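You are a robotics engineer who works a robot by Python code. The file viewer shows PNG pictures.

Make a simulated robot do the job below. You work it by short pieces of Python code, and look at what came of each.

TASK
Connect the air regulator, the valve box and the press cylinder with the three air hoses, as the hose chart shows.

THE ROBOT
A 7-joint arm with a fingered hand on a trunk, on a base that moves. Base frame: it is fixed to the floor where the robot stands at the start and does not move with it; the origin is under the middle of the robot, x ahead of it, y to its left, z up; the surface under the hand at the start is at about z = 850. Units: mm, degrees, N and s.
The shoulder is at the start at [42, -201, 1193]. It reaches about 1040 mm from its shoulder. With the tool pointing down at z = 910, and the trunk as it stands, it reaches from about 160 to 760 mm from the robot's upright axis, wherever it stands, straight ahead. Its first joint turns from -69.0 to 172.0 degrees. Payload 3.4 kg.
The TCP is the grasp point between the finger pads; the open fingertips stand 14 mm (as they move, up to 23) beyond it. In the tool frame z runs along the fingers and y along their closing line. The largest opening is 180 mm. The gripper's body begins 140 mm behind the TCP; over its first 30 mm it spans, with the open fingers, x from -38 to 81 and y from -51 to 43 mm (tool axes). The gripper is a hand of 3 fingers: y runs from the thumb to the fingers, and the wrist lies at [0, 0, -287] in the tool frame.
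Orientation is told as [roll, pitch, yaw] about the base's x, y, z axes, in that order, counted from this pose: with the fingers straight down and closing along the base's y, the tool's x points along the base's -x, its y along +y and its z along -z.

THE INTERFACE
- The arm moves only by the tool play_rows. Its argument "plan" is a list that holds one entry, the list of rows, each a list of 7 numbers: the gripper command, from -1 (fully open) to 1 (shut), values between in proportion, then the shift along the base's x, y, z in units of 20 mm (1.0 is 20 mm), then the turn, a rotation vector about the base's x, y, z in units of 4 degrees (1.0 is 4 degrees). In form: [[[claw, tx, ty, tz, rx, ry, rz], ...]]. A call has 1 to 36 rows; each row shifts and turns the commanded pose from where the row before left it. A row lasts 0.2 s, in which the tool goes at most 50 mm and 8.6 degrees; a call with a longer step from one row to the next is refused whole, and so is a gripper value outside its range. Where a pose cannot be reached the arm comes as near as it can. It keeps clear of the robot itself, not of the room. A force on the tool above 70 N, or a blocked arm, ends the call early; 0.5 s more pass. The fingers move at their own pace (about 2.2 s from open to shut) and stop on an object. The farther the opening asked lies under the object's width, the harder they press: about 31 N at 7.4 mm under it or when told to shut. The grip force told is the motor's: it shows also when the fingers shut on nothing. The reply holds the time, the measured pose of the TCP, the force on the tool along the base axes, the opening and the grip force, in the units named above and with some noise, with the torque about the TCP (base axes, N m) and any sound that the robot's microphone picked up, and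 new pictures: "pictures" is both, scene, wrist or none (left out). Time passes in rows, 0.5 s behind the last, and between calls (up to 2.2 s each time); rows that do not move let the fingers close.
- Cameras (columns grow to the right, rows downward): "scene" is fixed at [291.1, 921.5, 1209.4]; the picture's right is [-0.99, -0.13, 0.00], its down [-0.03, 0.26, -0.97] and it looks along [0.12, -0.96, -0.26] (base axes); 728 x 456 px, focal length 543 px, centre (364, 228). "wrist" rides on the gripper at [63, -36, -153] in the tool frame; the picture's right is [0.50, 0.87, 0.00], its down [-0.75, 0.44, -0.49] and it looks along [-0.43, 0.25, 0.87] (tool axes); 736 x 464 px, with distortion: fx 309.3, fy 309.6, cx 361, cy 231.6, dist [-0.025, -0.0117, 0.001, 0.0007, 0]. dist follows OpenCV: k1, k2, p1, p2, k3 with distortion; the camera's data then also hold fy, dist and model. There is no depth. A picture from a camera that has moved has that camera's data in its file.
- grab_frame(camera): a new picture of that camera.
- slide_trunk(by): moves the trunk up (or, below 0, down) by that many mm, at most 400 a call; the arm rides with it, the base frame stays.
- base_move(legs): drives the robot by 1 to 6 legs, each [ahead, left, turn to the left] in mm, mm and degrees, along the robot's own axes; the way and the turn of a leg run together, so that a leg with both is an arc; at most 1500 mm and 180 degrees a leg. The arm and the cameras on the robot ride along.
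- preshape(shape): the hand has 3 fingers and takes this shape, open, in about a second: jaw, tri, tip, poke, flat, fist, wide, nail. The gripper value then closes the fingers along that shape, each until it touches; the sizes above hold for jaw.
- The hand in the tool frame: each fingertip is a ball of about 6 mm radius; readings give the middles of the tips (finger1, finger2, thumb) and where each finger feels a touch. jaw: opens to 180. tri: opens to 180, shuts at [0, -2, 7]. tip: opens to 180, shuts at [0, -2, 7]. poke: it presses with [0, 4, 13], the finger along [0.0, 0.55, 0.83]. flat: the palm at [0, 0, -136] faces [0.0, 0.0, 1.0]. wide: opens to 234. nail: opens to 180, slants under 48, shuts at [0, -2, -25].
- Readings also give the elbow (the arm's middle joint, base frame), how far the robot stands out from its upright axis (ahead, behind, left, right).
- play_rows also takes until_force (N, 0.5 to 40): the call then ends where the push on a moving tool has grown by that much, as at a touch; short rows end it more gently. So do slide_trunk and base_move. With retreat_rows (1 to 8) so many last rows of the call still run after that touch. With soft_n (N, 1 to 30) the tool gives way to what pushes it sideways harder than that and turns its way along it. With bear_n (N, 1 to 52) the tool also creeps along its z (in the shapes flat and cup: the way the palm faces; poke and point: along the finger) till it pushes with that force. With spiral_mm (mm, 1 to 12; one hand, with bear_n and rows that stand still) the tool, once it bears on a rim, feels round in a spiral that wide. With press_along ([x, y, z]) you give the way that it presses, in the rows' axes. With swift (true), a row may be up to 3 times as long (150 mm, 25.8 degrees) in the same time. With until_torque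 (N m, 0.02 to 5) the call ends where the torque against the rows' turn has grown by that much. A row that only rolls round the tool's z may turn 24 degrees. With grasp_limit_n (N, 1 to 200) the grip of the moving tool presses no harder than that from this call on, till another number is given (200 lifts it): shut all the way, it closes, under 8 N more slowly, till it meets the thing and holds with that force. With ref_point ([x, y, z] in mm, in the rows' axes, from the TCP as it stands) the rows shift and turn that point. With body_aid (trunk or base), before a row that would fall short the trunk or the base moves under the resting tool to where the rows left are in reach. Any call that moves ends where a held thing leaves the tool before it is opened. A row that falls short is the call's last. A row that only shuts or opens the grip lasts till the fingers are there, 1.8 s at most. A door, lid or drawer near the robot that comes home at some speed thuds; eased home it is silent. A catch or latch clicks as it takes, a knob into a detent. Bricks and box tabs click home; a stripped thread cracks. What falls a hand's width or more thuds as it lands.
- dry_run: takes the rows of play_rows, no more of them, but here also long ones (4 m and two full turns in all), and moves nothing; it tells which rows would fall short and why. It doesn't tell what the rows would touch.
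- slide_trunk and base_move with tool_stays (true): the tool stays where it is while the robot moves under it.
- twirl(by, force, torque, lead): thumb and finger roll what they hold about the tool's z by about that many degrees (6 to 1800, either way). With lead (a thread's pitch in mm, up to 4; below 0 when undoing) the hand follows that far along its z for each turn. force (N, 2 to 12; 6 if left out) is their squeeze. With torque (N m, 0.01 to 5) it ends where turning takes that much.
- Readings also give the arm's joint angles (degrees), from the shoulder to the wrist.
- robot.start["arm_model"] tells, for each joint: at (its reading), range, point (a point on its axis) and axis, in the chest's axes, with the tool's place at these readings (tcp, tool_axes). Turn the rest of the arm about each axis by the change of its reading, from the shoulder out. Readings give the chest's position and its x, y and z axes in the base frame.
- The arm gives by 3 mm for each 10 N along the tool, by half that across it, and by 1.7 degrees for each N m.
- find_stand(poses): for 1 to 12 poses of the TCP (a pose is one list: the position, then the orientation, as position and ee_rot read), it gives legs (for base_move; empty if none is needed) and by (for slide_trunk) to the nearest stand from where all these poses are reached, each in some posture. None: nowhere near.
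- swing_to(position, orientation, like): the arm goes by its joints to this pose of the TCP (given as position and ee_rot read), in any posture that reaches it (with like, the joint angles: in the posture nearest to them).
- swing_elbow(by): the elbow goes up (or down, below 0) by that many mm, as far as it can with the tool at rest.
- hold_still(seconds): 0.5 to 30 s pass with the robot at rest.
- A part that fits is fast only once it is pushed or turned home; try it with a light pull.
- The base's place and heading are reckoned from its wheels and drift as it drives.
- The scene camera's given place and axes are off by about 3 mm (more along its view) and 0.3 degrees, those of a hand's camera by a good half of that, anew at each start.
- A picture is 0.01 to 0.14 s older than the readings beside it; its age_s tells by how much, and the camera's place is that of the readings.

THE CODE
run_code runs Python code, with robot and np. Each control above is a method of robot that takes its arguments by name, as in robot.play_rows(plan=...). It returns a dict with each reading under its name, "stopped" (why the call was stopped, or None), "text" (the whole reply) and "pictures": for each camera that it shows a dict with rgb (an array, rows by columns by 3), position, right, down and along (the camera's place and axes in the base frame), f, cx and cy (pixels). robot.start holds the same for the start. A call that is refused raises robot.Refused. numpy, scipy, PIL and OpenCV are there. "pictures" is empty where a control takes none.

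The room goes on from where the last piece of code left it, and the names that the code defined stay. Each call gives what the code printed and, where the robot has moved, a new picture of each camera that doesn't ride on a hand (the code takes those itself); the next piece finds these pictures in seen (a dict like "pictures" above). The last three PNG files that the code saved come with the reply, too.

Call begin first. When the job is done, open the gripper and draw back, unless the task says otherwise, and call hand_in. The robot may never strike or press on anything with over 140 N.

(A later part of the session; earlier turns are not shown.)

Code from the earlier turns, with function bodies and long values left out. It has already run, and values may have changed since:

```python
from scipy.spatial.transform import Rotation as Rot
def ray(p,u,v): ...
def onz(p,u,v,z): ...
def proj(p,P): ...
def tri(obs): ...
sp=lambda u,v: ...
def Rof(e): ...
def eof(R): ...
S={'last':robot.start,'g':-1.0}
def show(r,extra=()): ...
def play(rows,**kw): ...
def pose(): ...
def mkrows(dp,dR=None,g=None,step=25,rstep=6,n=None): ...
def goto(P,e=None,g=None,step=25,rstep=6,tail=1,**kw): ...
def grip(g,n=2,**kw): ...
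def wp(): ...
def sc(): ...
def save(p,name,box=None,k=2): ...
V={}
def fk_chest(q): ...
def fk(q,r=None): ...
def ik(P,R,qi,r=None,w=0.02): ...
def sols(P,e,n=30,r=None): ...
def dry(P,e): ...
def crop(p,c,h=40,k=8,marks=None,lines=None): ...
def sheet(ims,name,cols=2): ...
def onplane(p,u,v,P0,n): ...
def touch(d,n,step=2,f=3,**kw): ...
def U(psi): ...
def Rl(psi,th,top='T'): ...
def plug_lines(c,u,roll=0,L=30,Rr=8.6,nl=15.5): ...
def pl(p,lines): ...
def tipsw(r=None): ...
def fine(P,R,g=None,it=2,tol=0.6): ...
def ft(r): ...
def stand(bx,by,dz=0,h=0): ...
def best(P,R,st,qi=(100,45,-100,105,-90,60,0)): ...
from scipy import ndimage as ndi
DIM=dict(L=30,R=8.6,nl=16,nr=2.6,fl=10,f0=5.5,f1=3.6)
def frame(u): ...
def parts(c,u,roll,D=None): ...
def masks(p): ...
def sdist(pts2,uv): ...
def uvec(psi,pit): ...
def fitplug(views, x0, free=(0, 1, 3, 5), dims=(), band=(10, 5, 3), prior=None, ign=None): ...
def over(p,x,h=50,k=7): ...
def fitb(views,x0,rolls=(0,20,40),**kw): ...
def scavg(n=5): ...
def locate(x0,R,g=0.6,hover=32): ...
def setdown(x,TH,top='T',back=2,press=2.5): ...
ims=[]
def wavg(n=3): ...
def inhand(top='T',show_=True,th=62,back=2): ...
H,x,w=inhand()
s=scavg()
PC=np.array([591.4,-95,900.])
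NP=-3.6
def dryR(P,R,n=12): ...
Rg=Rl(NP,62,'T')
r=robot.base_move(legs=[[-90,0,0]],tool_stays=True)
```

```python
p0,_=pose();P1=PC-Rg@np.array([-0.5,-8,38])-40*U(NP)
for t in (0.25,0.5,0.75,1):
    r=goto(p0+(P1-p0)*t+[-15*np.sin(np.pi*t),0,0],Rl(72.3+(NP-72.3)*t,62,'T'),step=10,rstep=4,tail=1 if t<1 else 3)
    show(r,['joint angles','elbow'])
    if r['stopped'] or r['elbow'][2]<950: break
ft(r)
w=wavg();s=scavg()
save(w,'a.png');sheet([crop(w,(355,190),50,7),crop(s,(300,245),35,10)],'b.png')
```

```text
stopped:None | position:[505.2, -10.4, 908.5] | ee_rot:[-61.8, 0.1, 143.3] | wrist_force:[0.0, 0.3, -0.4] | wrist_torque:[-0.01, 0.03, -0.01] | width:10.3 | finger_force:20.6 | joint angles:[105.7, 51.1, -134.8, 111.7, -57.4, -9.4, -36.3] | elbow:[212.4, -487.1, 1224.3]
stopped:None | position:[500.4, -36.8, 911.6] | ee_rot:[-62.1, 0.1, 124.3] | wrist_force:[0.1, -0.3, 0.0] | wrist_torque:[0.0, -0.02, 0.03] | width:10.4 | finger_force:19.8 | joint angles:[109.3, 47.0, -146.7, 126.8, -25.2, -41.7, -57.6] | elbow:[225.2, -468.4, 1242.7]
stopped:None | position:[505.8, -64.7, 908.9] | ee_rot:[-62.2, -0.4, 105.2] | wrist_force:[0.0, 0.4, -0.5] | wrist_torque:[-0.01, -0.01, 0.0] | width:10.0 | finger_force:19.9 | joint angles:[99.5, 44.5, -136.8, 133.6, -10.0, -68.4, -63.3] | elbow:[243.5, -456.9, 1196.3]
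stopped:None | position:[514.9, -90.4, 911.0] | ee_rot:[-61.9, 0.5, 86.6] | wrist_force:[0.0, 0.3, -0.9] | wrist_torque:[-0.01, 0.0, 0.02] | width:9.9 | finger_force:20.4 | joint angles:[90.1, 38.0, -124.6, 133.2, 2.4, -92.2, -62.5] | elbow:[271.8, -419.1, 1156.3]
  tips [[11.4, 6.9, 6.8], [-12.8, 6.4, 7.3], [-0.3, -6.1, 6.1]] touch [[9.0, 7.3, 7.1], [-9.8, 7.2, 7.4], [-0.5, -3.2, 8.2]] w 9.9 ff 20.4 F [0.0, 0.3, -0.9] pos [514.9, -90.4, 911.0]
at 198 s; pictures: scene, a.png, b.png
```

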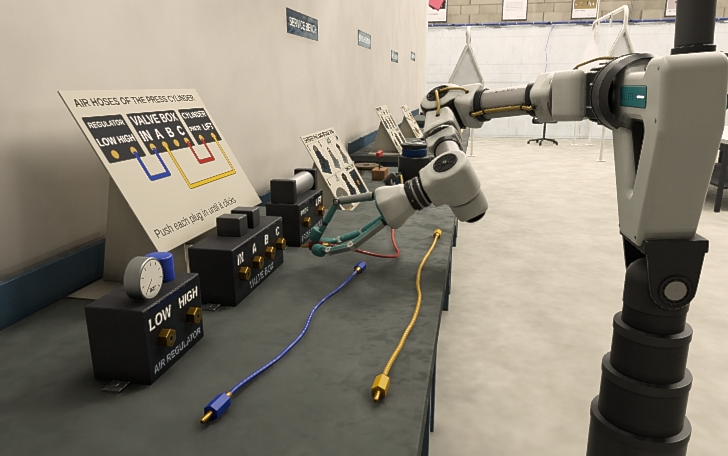

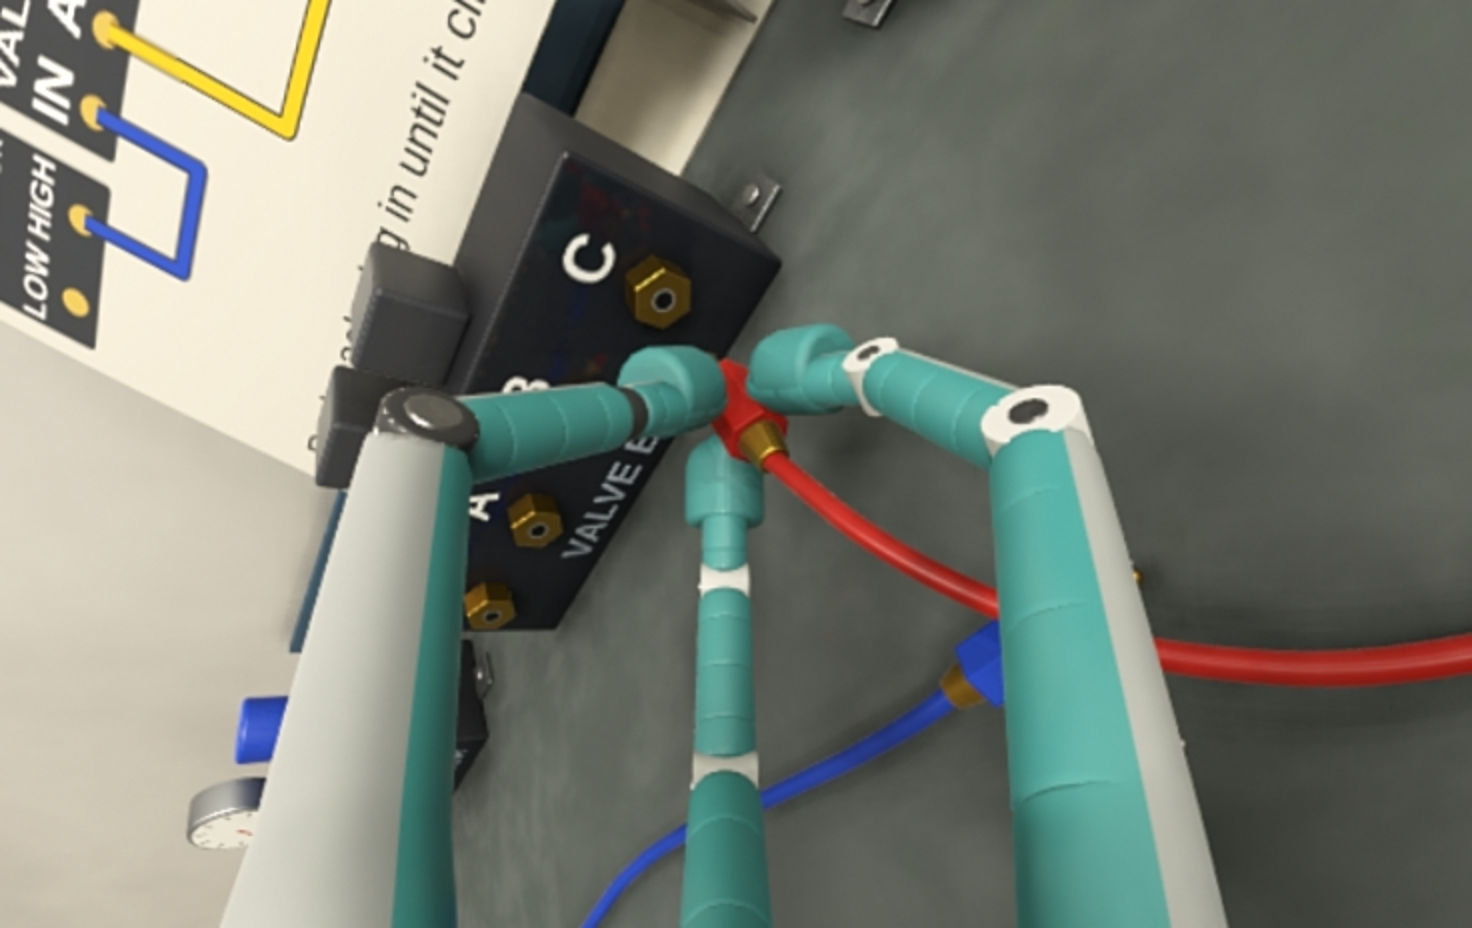

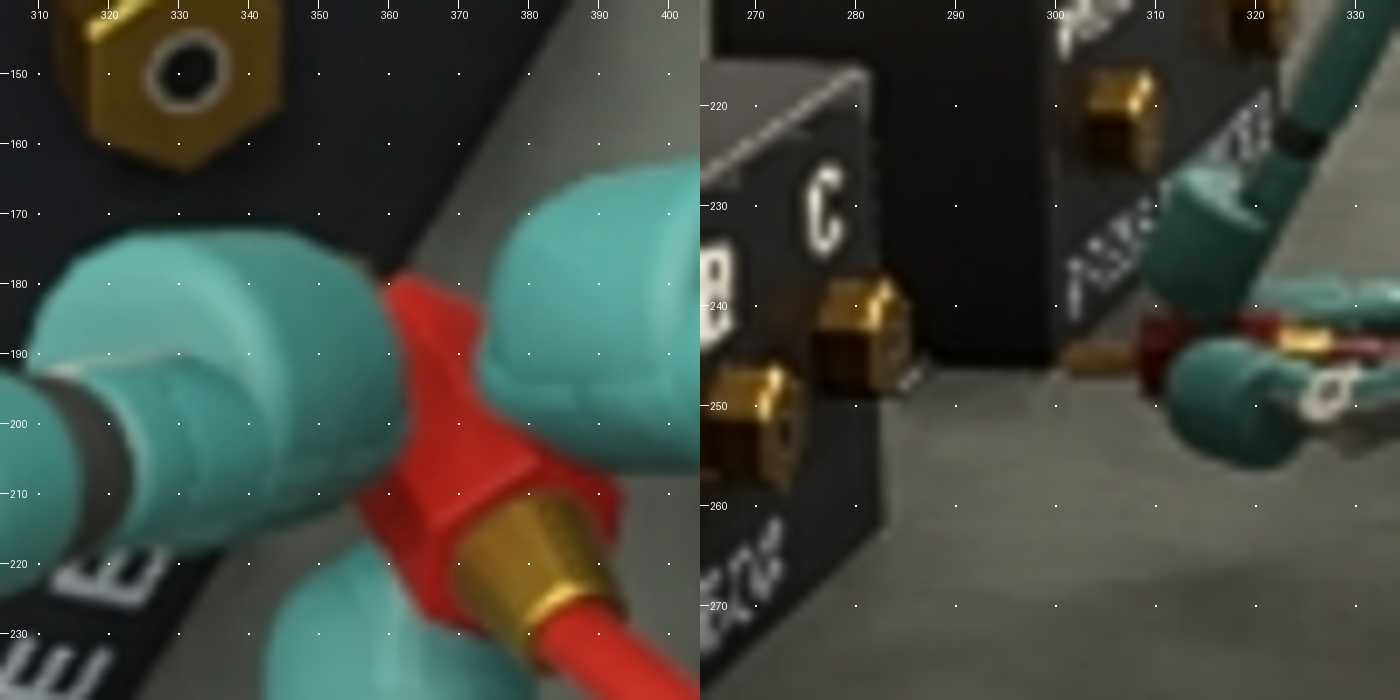

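```python
def hole(p,P,search=8,n=None):
    # pixel of the port's hole, searched near the projection of P
    n=U(NP) if n is None else n;u,a,b=frame(n);t=np.linspace(0,2*np.pi,24,endpoint=False)
    c=proj(p,P)[0];ring=lambda r:proj(p,P+r*(np.outer(np.cos(t),a)+np.outer(np.sin(t),b)))-c
    im=p['rgb'].astype(float);B=ndi.gaussian_filter(im[...,2],0.5);Rr=ndi.gaussian_filter(im[...,0],0.5)
    r1,r2,r3=ring(1.8),ring(3.8),ring(6.5)
    def sc_(d):
        g=lambda I,q:ndi.map_coordinates(I,[q[:,1]+c[1]+d[1],q[:,0]+c[0]+d[0]],order=1,mode='nearest')
        return np.minimum(g(B,r2),110).mean()-g(Rr,r1).mean()-g(B,r3).mean()
    bestd=max(((i,j) for i in range(-search,search+1) for j in range(-search,search+1)),key=sc_)
    bestd=max(((bestd[0]+i/5,bestd[1]+j/5) for i in range(-5,6) for j in range(-5,6)),key=sc_)
    return c+bestd,round(sc_(bestd),1)
P0={'IN':[602.8,83.7,900.2],'A':[598.2,24,901.5],'B':[596.1,-35.6,900.4],'C':[591.4,-95,900.]}
for n in P0:
    obs=[]
    for k in 'abcdefg':
        uv,sco=hole(V[k],np.array(P0[n]),3)
        if sco>8 and 5<uv[0]<730 and 5<uv[1]<460: obs.append((V[k],*uv))
    X,res=tri(obs);print(n,X,res);P0[n]=X
for n in('C','A','IN'):
    uv,sco=hole(w,P0[n]);print(n,uv,sco,proj(w,P0[n])[0],onplane(w,*uv,P0[n],U(NP))-P0[n])
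print('scene C',proj(s,P0['C']),'B',proj(s,P0['B']))
p,R=pose();print(proj(s,tipsw()))
```

```text
Traceback (most recent call last):
  File "code33", line 20, in <module>
    X,res=tri(obs);print(n,X,res);P0[n]=X
          ~~~^^^^^
  File "code2", line 26, in tri
    X=np.linalg.solve(A,b)
numpy.linalg.LinAlgError: Singular matrix
at 198 s; pictures: none, as the robot has not moved
```

```python
for n in P0:
    print(n,[(k,*hole(V[k],np.array(P0[n],float),2)) for k in 'abdef'])
P0={k:np.array(v,float) for k,v in P0.items()}
for n in('C','A','IN'):
    uv,sco=hole(w,P0[n]);print(n,uv,sco,proj(w,P0[n])[0],onplane(w,*uv,P0[n],U(NP))-P0[n])
print('scene C',proj(s,P0['C']),'B',proj(s,P0['B']))
p,R=pose();print(proj(s,tipsw()))
```

```text
IN [('a', array([392.3, 330. ]), np.float64(-28.8)), ('b', array([379.6, 329. ]), np.float64(-37.7)), ('d', array([325.2, 282.3]), np.float64(-27.9)), ('e', array([370.6, 333.3]), np.float64(-86.6)), ('f', array([204. , 251.1]), np.float64(-18.5))]
A [('a', array([349.7, 309.7]), np.float64(-83.8)), ('b', array([335.9, 307.6]), np.float64(-17.3)), ('d', array([280.2, 259.3]), np.float64(-22.6)), ('e', array([311.5, 310.1]), np.float64(2.6)), ('f', array([193.3, 173.5]), np.float64(-125.3))]
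B [('a', array([306.8, 287.8]), np.float64(-15.2)), ('b', array([287.9, 284.4]), np.float64(-9.3)), ('d', array([231.2, 234.4]), np.float64(-17.0)), ('e', array([248.8, 280.2]), np.float64(7.0)), ('f', array([186.1,  76.9]), np.float64(5.7))]
C [('a', array([257.9, 263.8]), np.float64(-15.9)), ('b', array([235.4, 258.7]), np.float64(-4.8)), ('d', array([178.1, 207. ]), np.float64(-19.4)), ('e', array([178.5, 246.2]), np.float64(9.5)), ('f', array([177.7, -53.2]), np.float64(-24.5))]
C [331.3 150. ] 28.7 [330.7 151.4] [-0.1 -1.1  0.1]
A [268.7 265.1] 2.2 [267.5 266.3] [-0.1 -1.5 -0.5]
IN [245.6 307.7] -14.9 [245.8 308.7] [-0.1 -1.5  0.7]
scene C [[280.2 240.8]] B [[269.2 249.3]]
[[317.3 240.3]
 [313.7 243.7]
 [312.9 236.1]]
at 198 s; pictures: none, as the robot has not moved
```

```python
def fixs(s,d=(3.5,3.2)):
    s=dict(s);s['cx']=364+d[0];s['cy']=228+d[1];return s
def nut_lines(P,Rn=11.8,Ln=12):
    u,a,b=frame(U(NP));t=np.radians(30+60*np.arange(7));F=P+Rn*(np.outer(np.cos(t),a)+np.outer(np.sin(t),b));B=F+u*Ln
    t2=np.linspace(0,2*np.pi,17)
    return [F,B]+[[F[i],B[i]] for i in range(6)]+[P+3.8*(np.outer(np.cos(t2),a)+np.outer(np.sin(t2),b))]
PC=P0['C']+[-0.1,-1.2,0]
s2=fixs(s)
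tip,e1=tri([(s2,300.7,245.6),(w,352.5,179.5)]);fe,e2=tri([(s2,327.5,243.7),(w,385.5,231)])
d=tip-fe;print(tip,e1,fe,e2,'len',np.linalg.norm(d),'yaw',np.degrees(np.arctan2(d[1],d[0])),'pitch',np.degrees(np.arcsin(d[2]/np.linalg.norm(d))))
print('tool',R.T@(tip-p),R.T@(fe-p))
u=d/np.linalg.norm(d);x=np.r_[tip-u*30.4,np.degrees(np.arctan2(d[1],d[0])),np.degrees(np.arcsin(u[2])),30]
sheet([over(w,x,45,8),crop(s2,(295,245),36,10,lines=pl(s2,nut_lines(PC)[:1]+nut_lines(P0['B']+[0,-1.2,0])[:1]+[[tip,fe]]))],'a.png')
```

```text
[555.3 -92.1 898.2] [0.9 0.9] [499.7 -89.6 904.7] [1.4 1.4] len 55.99502870452354 yaw -2.615700688152781 pitch -6.7127829401778545
tool [-0.8 -7.7 41.7] [  0.   12.7 -10.5]
at 198 s; pictures: a.png
```

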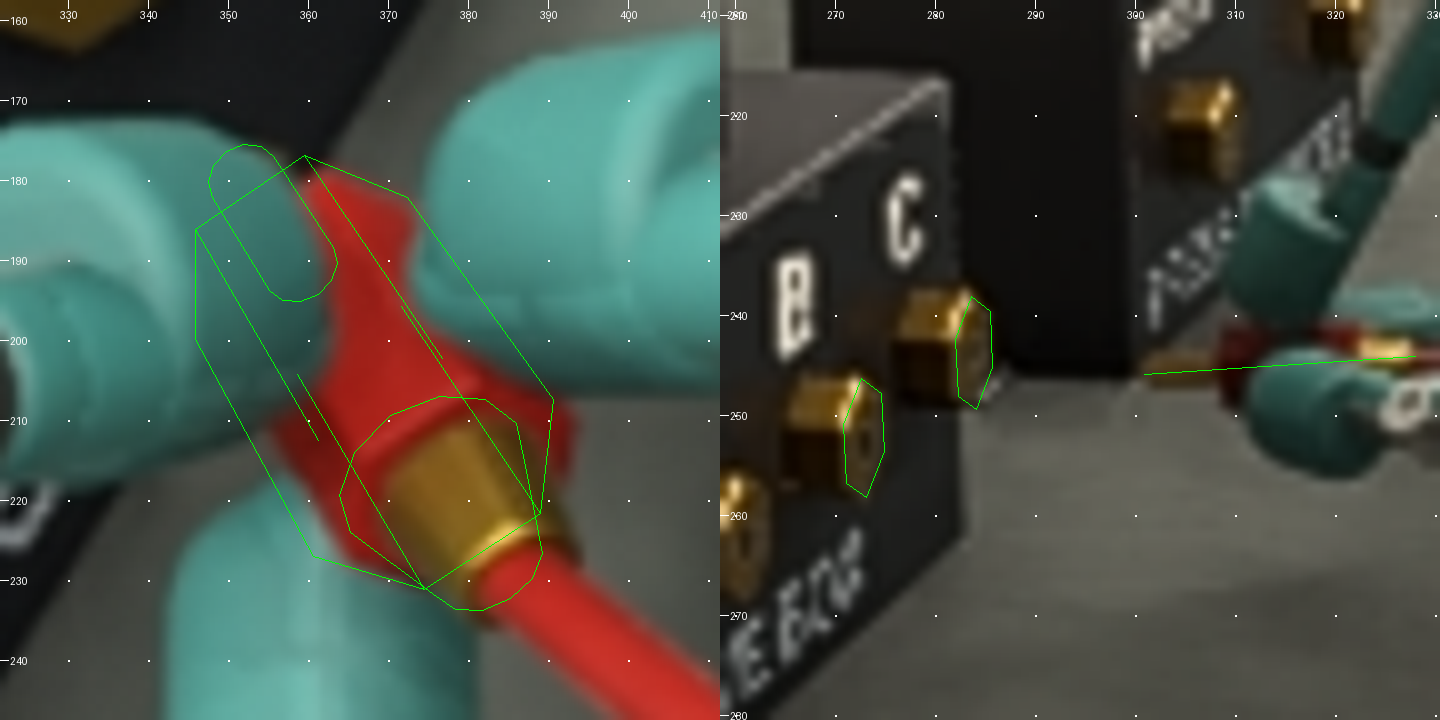

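```python
HELD=[False]
def masks(p):
    a=p['rgb'].astype(float);R_,G_,B_=a[...,0],a[...,1],a[...,2]
    teal0=(G_>R_*1.22+2)&(G_>B_*0.93)
    teal0=ndi.binary_opening(teal0,iterations=1)
    warm=np.clip(((R_-B_)/(R_+8)-0.22)/0.4,0,1);blue=np.clip(((B_-G_)/(B_+8)-0.12)/0.3,0,1)
    m=np.maximum(warm,blue)
    if HELD[0]:
        vv,uu=np.mgrid[:m.shape[0],:m.shape[1]]
        near=((uu<365)&(vv<208+(356-uu)*0.55))|((uu<365)&(vv<209))|((uu>=365)&(vv<210))|(uu>385)|(uu<338)
        teal0=teal0&near
    return m,ndi.binary_dilation(teal0,iterations=2)
s2=fixs(s,(3.2,2.9))
def pri_scene(s2,tp,fp,wt=1.0):
    def pri(y):
        u=uvec(y[3],y[4]);q=proj(s2,[y[:3]+u*30.2,y[:3]-u*24.3])
        return np.r_[(q[0]-tp)*[1,2.5],(q[1]-fp)*[0.3,1.5]]*wt
    return pri
HELD[0]=True
x,er=fitb([w],x,rolls=(25,35),free=range(6),prior=pri_scene(s2,(300.7,245.6),(327.5,243.7)),band=(6,4,3));print(x,er)
HELD[0]=False
u=uvec(x[3],x[4]);tip=x[:3]+30.3*u;print(tip,R.T@(tip-p),R.T@u,proj(s2,[tip,x[:3]-u*24.3]))
sheet([over(w,x,45,8),over(s2,x,22,16)],'a.png')
```

```text
[524.4 -91.3 900.4  -0.6  -5.1  29.3] 0.209
[554.6 -91.6 897.7] [-1.3 -7.  41.3] [-0.  -0.4  0.9] [[300.9 246. ]
 [327.6 244.7]]
at 198 s; pictures: a.png
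```

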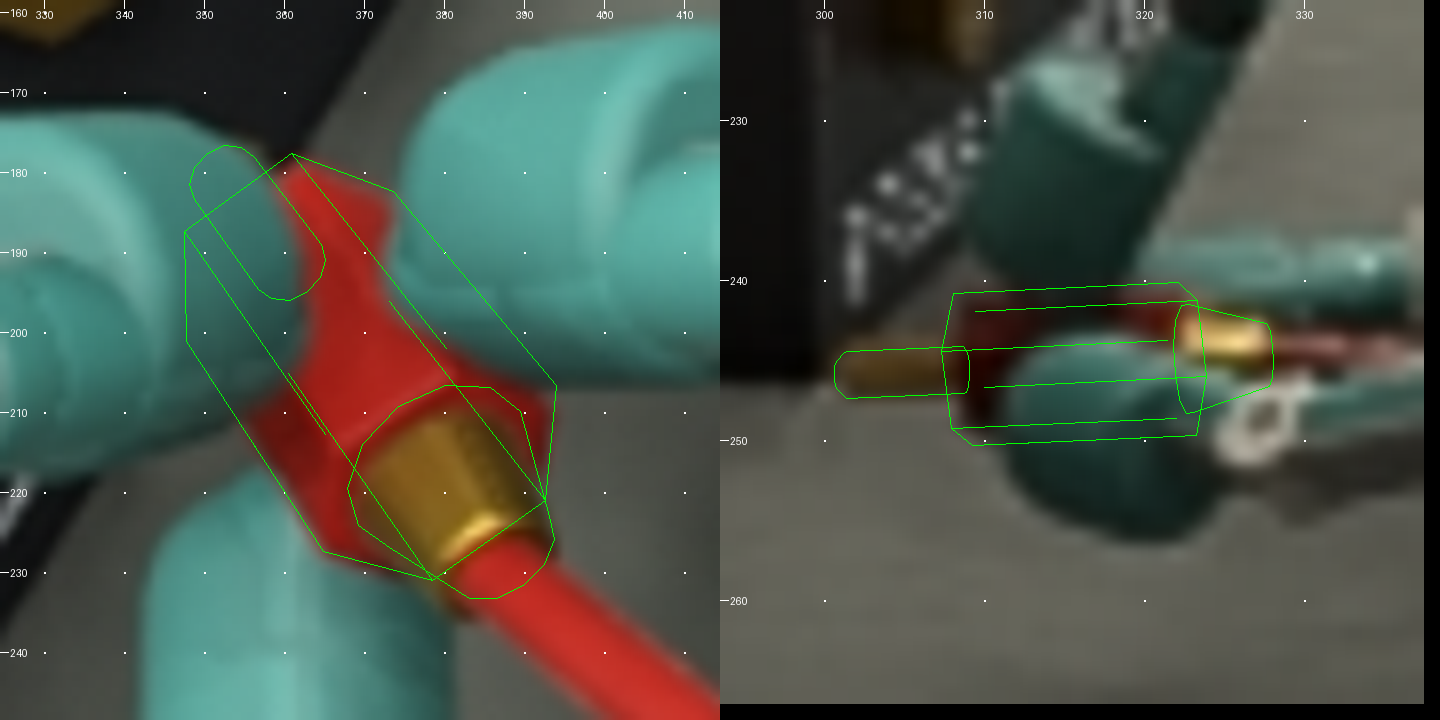

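```python
H=dict(tip=R.T@(np.array([554.8,-91.9,898])-p),u=R.T@uvec(-1.6,-5.5))
def align(H,psi=None):
    p,R=pose();a=R@H['u'];b=U(NP if psi is None else psi);v=np.cross(a,b)
    return Rot.from_rotvec(v/np.linalg.norm(v)*np.arcsin(np.linalg.norm(v))).as_matrix()@R
Rg=align(H);print(eof(Rg))
def tipnow(H): p,R=pose();return p+R@H['tip']
def rel(H,P):
    u,a,b=frame(U(NP));d=tipnow(H)-P;return np.array([d@u,d@a,d@b])
r=goto(PC-20*U(NP)-Rg@H['tip'],Rg,step=6,rstep=2)
r=fine(PC-7*U(NP)-Rg@H['tip'],Rg);show(r,['joint angles','elbow']);ft(r);print(rel(H,PC))
def look(H,P,name='a.png',sd=(3.2,2.9)):
    w=wavg();s=fixs(scavg(),sd);p,R=pose();t=tipnow(H);u=R@H['u']
    x=np.r_[t-30.3*u,np.degrees(np.arctan2(u[1],u[0])),np.degrees(np.arcsin(u[2])),30]
    sheet([crop(w,(358,190),45,8,lines=pl(w,[nut_lines(P)[0],nut_lines(P)[-1]]),marks=proj(w,t)),crop(s,proj(s,t-8*u)[0],24,15,marks=proj(s,[t,P]))],name)
    return w,s
w,s=look(H,PC)
```

```text
[-67.4   0.4  84.6]
stopped:None | position:[542.8, -92.9, 907.6] | ee_rot:[-67.3, 0.5, 84.5] | wrist_force:[-0.2, -0.5, -0.2] | wrist_torque:[0.01, 0.02, -0.01] | width:9.9 | finger_force:19.6 | joint angles:[88.1, 35.7, -125.2, 127.0, -2.6, -93.0, -60.3] | elbow:[276.9, -404.4, 1142.7]
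  tips [[11.4, 6.9, 6.8], [-12.8, 6.4, 7.3], [-0.3, -6.1, 6.1]] touch [[9.3, 6.7, 6.3], [-9.5, 6.7, 7.5], [-0.5, -2.7, 8.0]] w 9.9 ff 19.6 F [-0.2, -0.5, -0.2] pos [542.8, -92.9, 907.6] 
[-7.6 -0.2 -1.6]
at 201 s; pictures: scene, a.png
```

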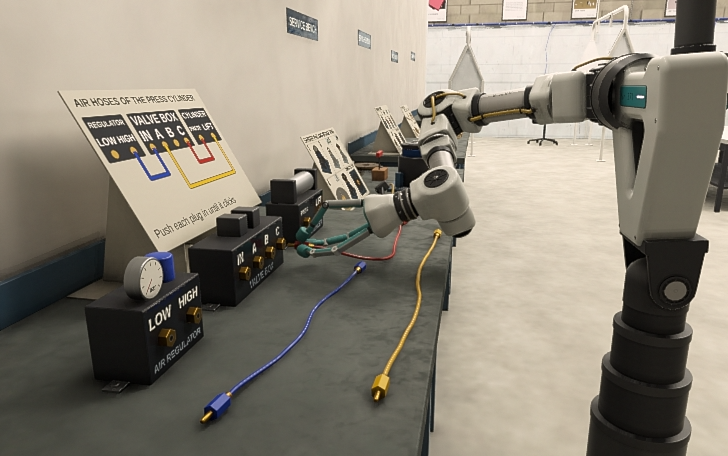

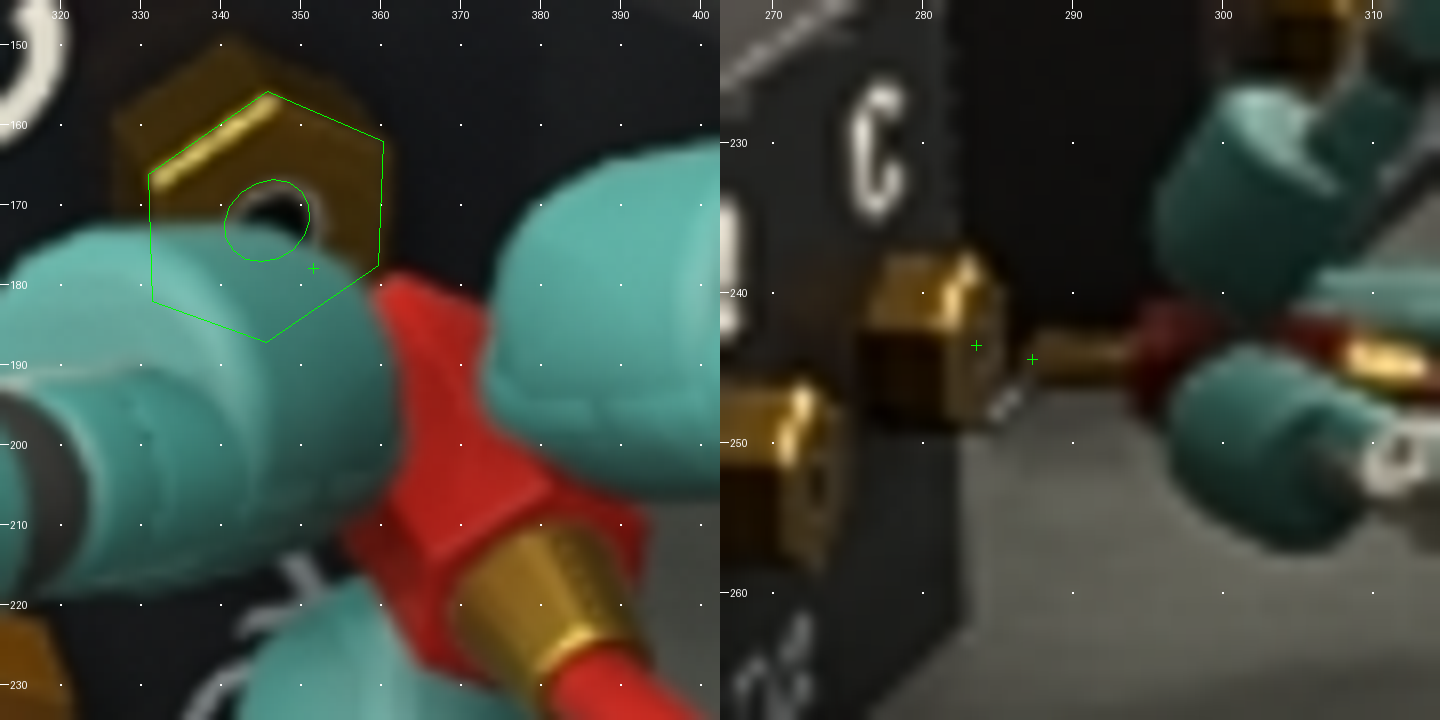

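```python
def adv(d,f=6,step=1.0,side=(0,0),**kw):
    u,a,b=frame(U(NP));n=int(np.ceil(abs(d)/step));v=(u*d+a*side[0]+b*side[1])/n/20
    r=play([[S['g'],*v,0,0,0]]*n,until_force=f,**kw);return r
def snd(r): return [l for l in r['text'].split('\n') if any(k in l.lower() for k in('sound','click','heard','thud'))]
r=adv(3,side=(-0.2,1.2));ft(r);print(rel(H,PC))
r=adv(12,f=5);ft(r);print(rel(H,PC),snd(r))
w,s=look(H,PC)
```

```text
tips [[11.4, 6.9, 6.8], [-12.8, 6.4, 7.3], [-0.3, -6.1, 6.1]] touch [[9.0, 6.8, 6.7], [-10.5, 7.3, 7.0], [0.3, -3.4, 7.5]] w 9.9 ff 20.1 F [0.4, -0.3, 0.7] pos [547.1, -94.7, 909.7] 
[-3.2 -1.7  0.5]
  tips [[11.4, 6.9, 6.8], [-12.1, 8.2, 8.0], [-0.3, -6.1, 6.1]] touch [[9.3, 6.8, 7.2], [-10.8, 7.5, 6.6], [-0.1, -1.7, 7.8]] w 9.7 ff 20.3 F [-4.1, 2.2, -0.5] pos [556.4, -93.8, 908.6] 
[ 6.  -0.2 -0.6] []
at 205 s; pictures: scene, a.png
```

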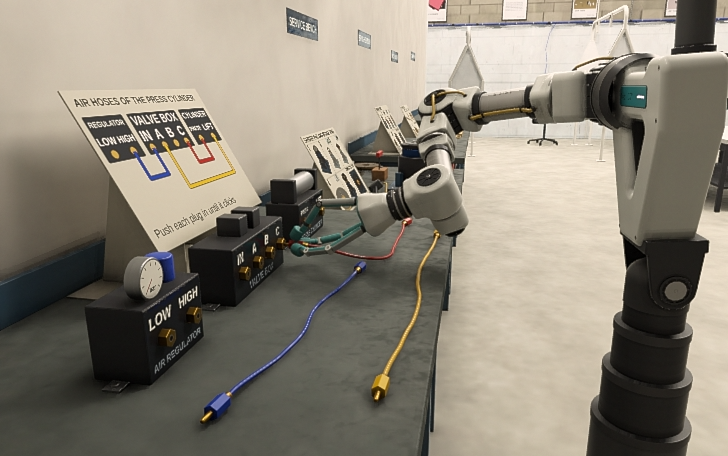

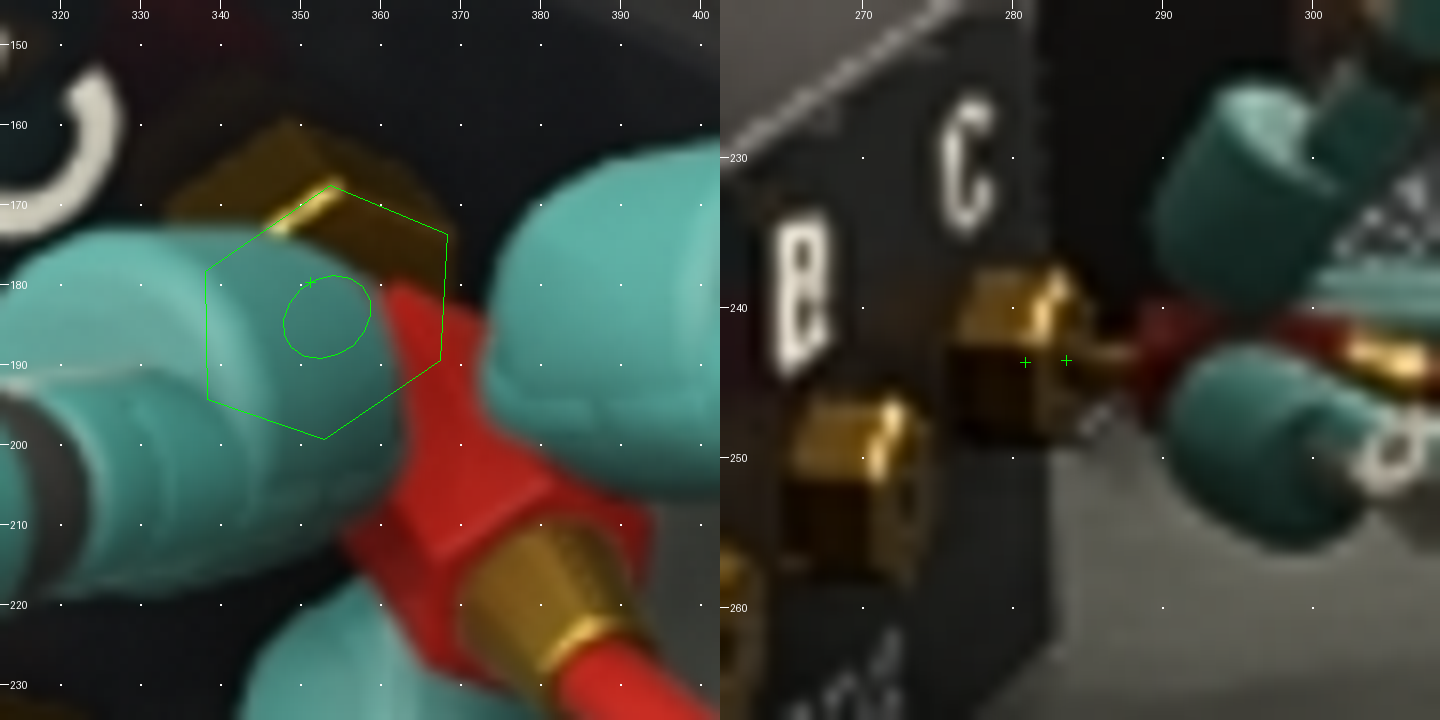

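```python
for i in range(3):
    r=adv(4,f=12);ft(r);print(rel(H,PC),snd(r),r['wrist_torque'])
    if r['stopped'] or snd(r) or abs(r['wrist_force'][0])>16: break
w,s=look(H,PC)
```

```text
tips [[11.4, 6.9, 6.8], [-12.1, 8.2, 8.0], [-0.3, -6.1, 6.1]] touch [[8.2, 6.7, 6.7], [-9.8, 6.9, 6.3], [-0.6, -2.1, 7.7]] w 10.1 ff 19.9 F [-2.7, 1.6, 0.6] pos [560.2, -93.8, 909.3] 
[ 9.8 -0.   0.1] [] [0.03, 0.03, 0.07]
  tips [[11.4, 6.9, 6.8], [-12.1, 8.2, 8.0], [-0.3, -6.1, 6.1]] touch [[9.1, 6.3, 6.3], [-10.2, 7.9, 7.0], [-0.3, -1.9, 7.9]] w 10.5 ff 19.9 F [-6.6, 2.1, 0.0] pos [561.5, -95.0, 909.9] 
[11.1 -1.1  0.6] [] [0.03, 0.03, 0.04]
  tips [[11.4, 6.9, 6.8], [-12.1, 8.2, 8.0], [-0.1, -4.6, 5.4]] touch [[9.2, 6.7, 7.9], [-10.6, 8.2, 7.0], [0.2, -1.9, 6.8]] w 10.7 ff 20.2 F [-11.4, 1.8, 0.9] pos [565.1, -94.3, 910.2] 
[14.7 -0.1  0.9] [] [0.02, 0.09, 0.0]
at 209 s; pictures: scene, a.png
```

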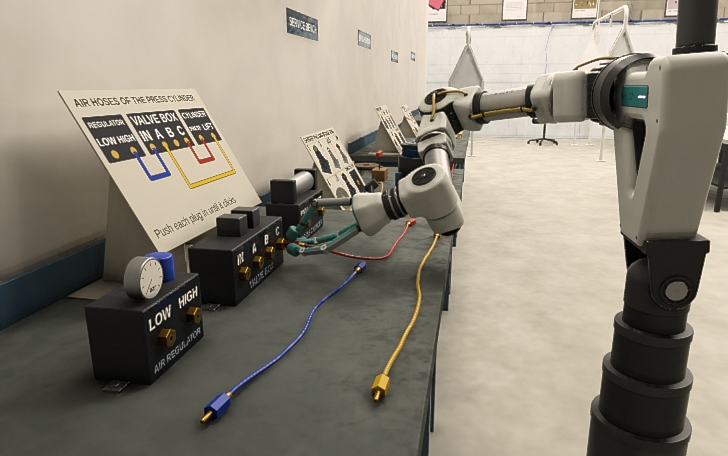

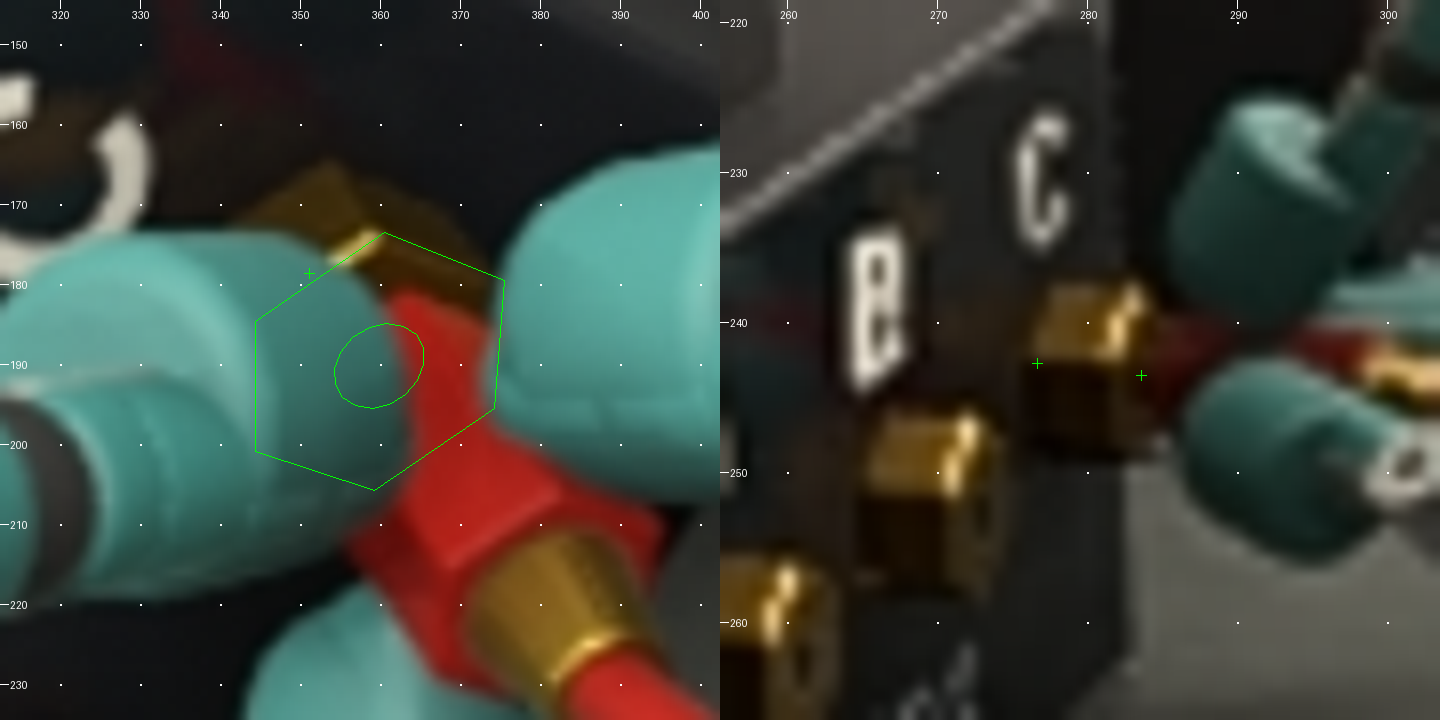

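```python
for i in range(4):
    r=adv(2,f=12);ft(r);print(rel(H,PC),snd(r),r['wrist_torque'])
    if r['stopped'] or snd(r) or abs(r['wrist_force'][0])>22: break
print(r['text'])
w,s=look(H,PC)
```

```text
tips [[11.4, 6.9, 6.8], [-12.1, 8.2, 8.0], [-0.1, -4.6, 5.4]] touch [[9.0, 6.9, 7.3], [-9.6, 8.2, 7.3], [-0.3, -1.7, 6.6]] w 10.8 ff 19.8 F [-13.3, 2.9, 1.5] pos [565.3, -93.8, 910.9] 
[14.8  0.4  1.5] [] [0.05, 0.12, 0.04]
  tips [[11.4, 6.9, 6.8], [-12.7, 7.6, 7.1], [-0.1, -4.6, 5.4]] touch [[9.2, 6.2, 6.7], [-9.1, 7.8, 7.3], [-0.3, -1.6, 7.6]] w 10.8 ff 19.7 F [-9.5, 3.3, 0.8] pos [569.4, -95.3, 909.9] 
[19.  -0.8  0.5] ['heard: snap'] [0.02, 0.07, 0.07]
time: 210.6
position: [569.4, -95.3, 909.9]
ee_rot: [-67.0, 0.4, 84.7]
wrist_force: [-9.5, 3.3, 0.8]
wrist_torque: [0.02, 0.07, 0.07]
width: 10.8
finger_force: 19.7
shape: jaw
fingertips: [[11.4, 6.9, 6.8], [-12.7, 7.6, 7.1], [-0.1, -4.6, 5.4]]
touch: [[9.2, 6.2, 6.7], [-9.1, 7.8, 7.3], [-0.3, -1.6, 7.6]]
joint angles: [89.4, 36.0, -124.7, 123.4, -1.1, -88.2, -60.8]
elbow: [275.4, -403.4, 1149.0]
joints allow a turn about the tool's z of: [330.0, -130.0]
trunk travel left (down, up): [-301.0, 241.0]
robot x, y, heading: [-84.6, -2.3, 0.1]
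stands out: [673.0, 265.0, 239.0, 490.0]
chest position: [-64.9, -4.5, 1196.8]
chest axes: [[0.9974, -0.0005, -0.0716], [0.0007, 1.0, 0.0027], [0.0716, -0.0027, 0.9974]]
heard: snap
at 211 s; pictures: scene, a.png
```

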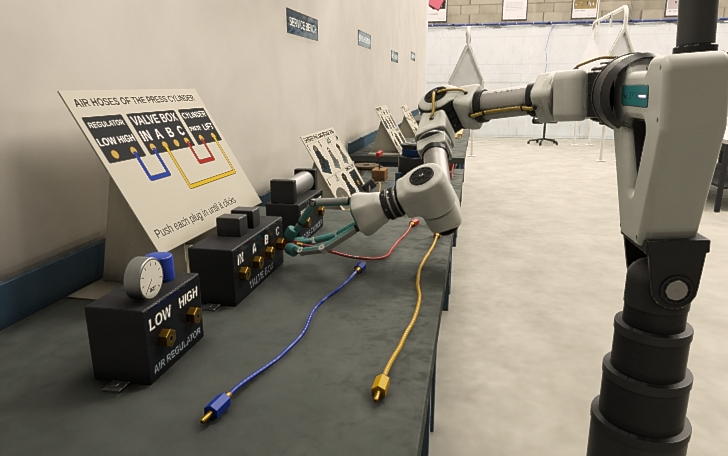

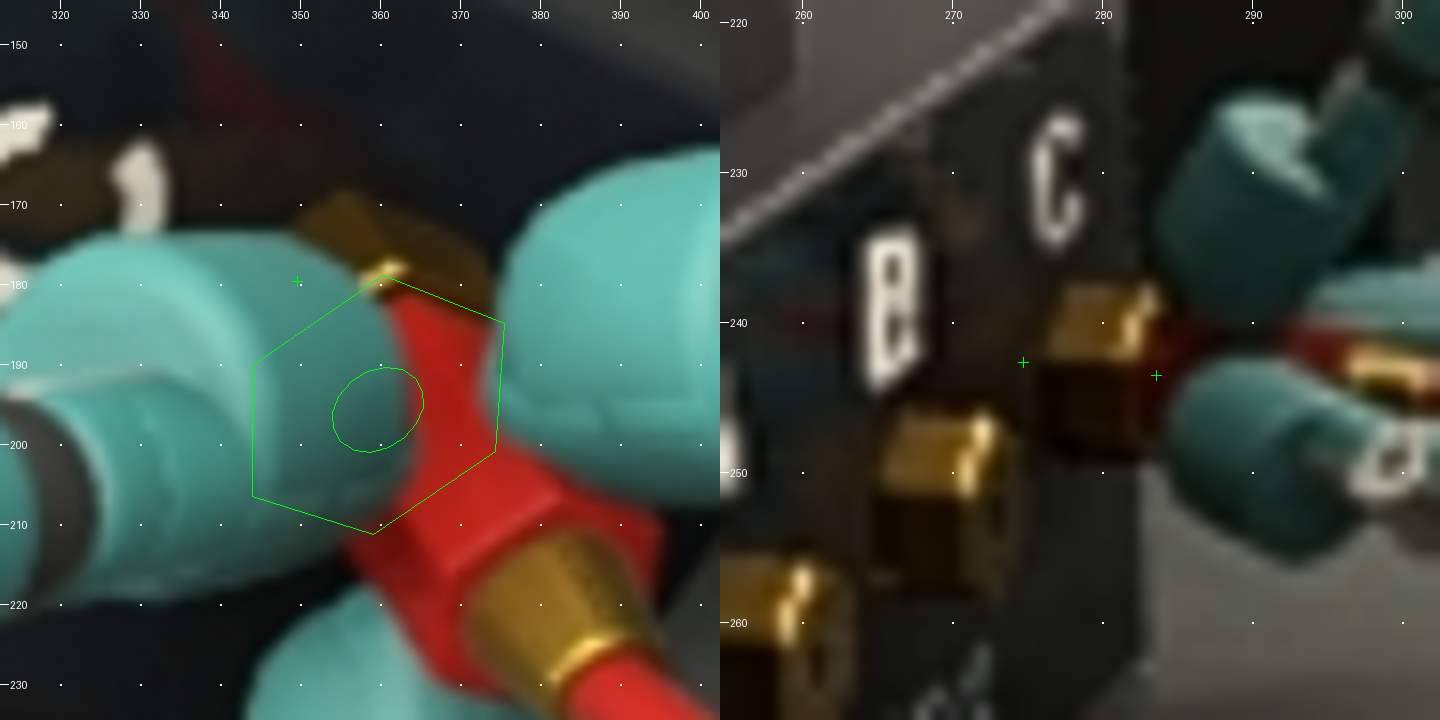

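```python
def pulltest(H,P,fmax=5):
    for i in range(8):
        r=adv(-1.5,f=8);F=np.array(r['wrist_force'])@U(NP);print('  pull',round(F,1),rel(H,P),snd(r))
        if F>fmax or rel(H,P)[0]<11: break
    return F
F=pulltest(H,PC)
if F>4:
    r=adv(1.5,f=8);ft(r)
    r=grip(0.62,3);ft(r)
    w=wavg();s=fixs(scavg(),(3.2,2.9))
    sheet([crop(w,(362,200),45,8),crop(s,(290,243),24,15)],'a.png')
```

```text
pull -9.6 [19.1 -0.8  0.7] []
  pull -7.7 [18.9 -0.9  0.6] []
  pull -5.3 [18.7 -1.   0.6] []
  pull -0.6 [17.2 -1.3  1.3] []
  pull 1.5 [17.  -1.5  1.4] []
  pull 3.6 [16.7 -1.4  1.5] []
  pull 4.9 [16.9 -1.1  1. ] []
  pull 6.6 [16.6 -1.2  1.1] []
  tips [[11.4, 6.9, 6.8], [-13.3, 7.6, 7.4], [-0.8, -6.1, 5.9]] touch [[9.1, 6.5, 7.1], [-10.1, 7.6, 7.4], [-0.2, -1.8, 8.2]] w 10.1 ff 19.9 F [7.4, 4.7, 0.0] pos [567.0, -95.6, 910.1] 
  tips [[20.7, 12.3, 8.0], [-19.9, 12.0, 7.7], [-0.4, -22.2, 6.5]] touch None w 34.2 ff 0.0 F [0.3, 0.7, -0.2] pos [567.3, -95.5, 910.1]
at 219 s; pictures: scene, a.png
```

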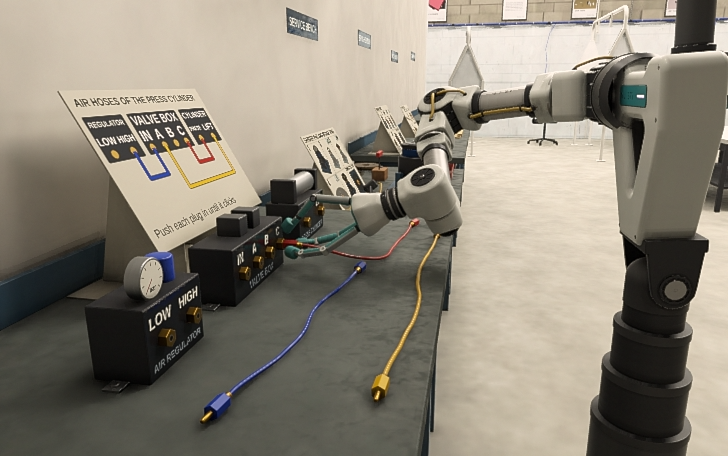

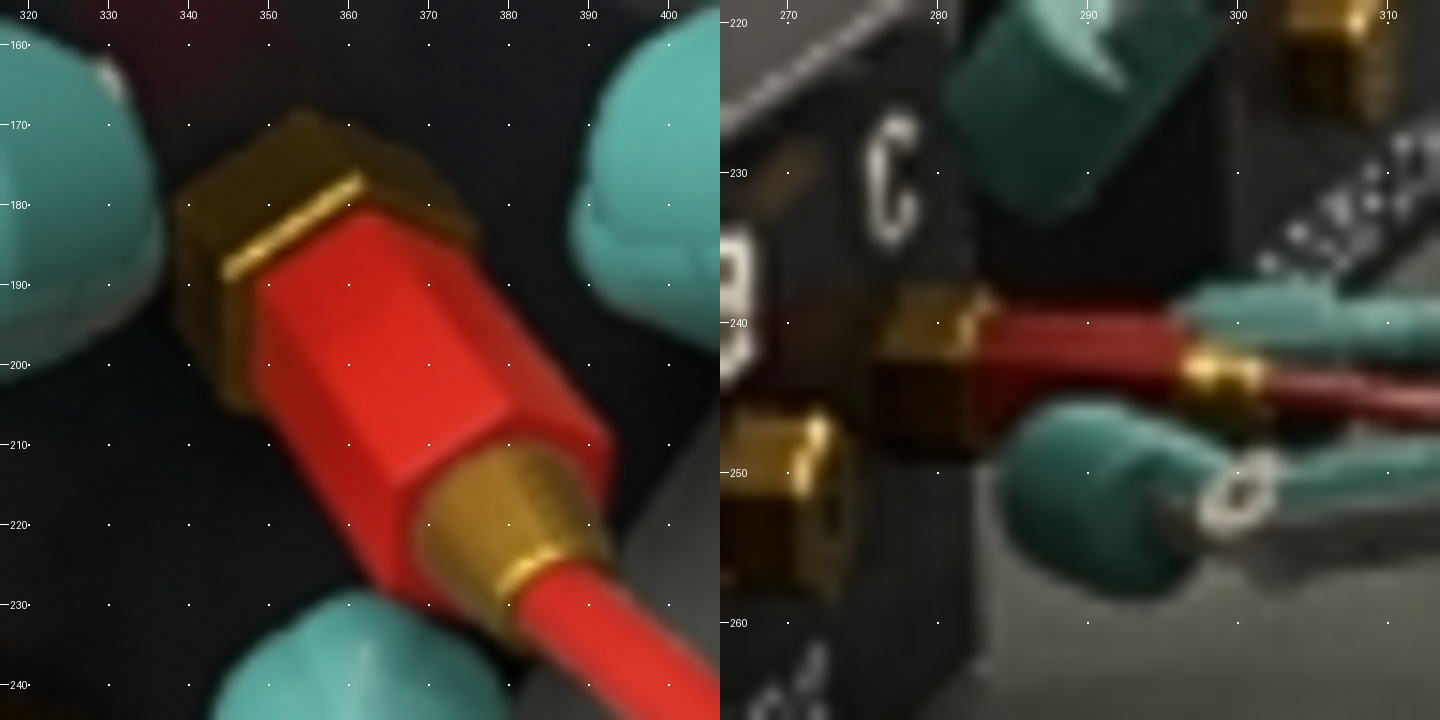

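```python
p,R=pose()
r=goto(p+[-12,1,35],g=0.58,step=5,until_force=6);ft(r)
r=goto(p+[-40,0,110],step=15);ft(r);show(r,['joint angles','elbow'])
save(wp(),'a.png')
s=fixs(sc(),(3.2,2.9));print(onz(s,413,222,860))
```

```text
tips [[22.0, 13.5, 7.7], [-22.5, 12.8, 7.0], [-0.2, -25.8, 6.4]] touch None w 37.7 ff 0.0 F [0.5, 0.0, 1.2] pos [551.6, -96.4, 945.9] 
  tips [[22.0, 13.5, 7.7], [-22.5, 12.8, 7.0], [-0.2, -25.8, 6.4]] touch None w 37.7 ff 0.0 F [-0.5, -0.4, 0.6] pos [528.7, -95.3, 1019.0] 
stopped:None | position:[528.7, -95.3, 1019.0] | ee_rot:[-67.4, 0.2, 84.7] | wrist_force:[-0.5, -0.4, 0.6] | wrist_torque:[0.01, -0.01, -0.05] | width:37.7 | finger_force:0.0 | joint angles:[98.3, 39.1, -117.9, 138.3, 9.5, -97.4, -66.4] | elbow:[269.7, -420.6, 1201.5]
[ 348.2 -465.5  860. ]
at 223 s; pictures: scene, a.png
```

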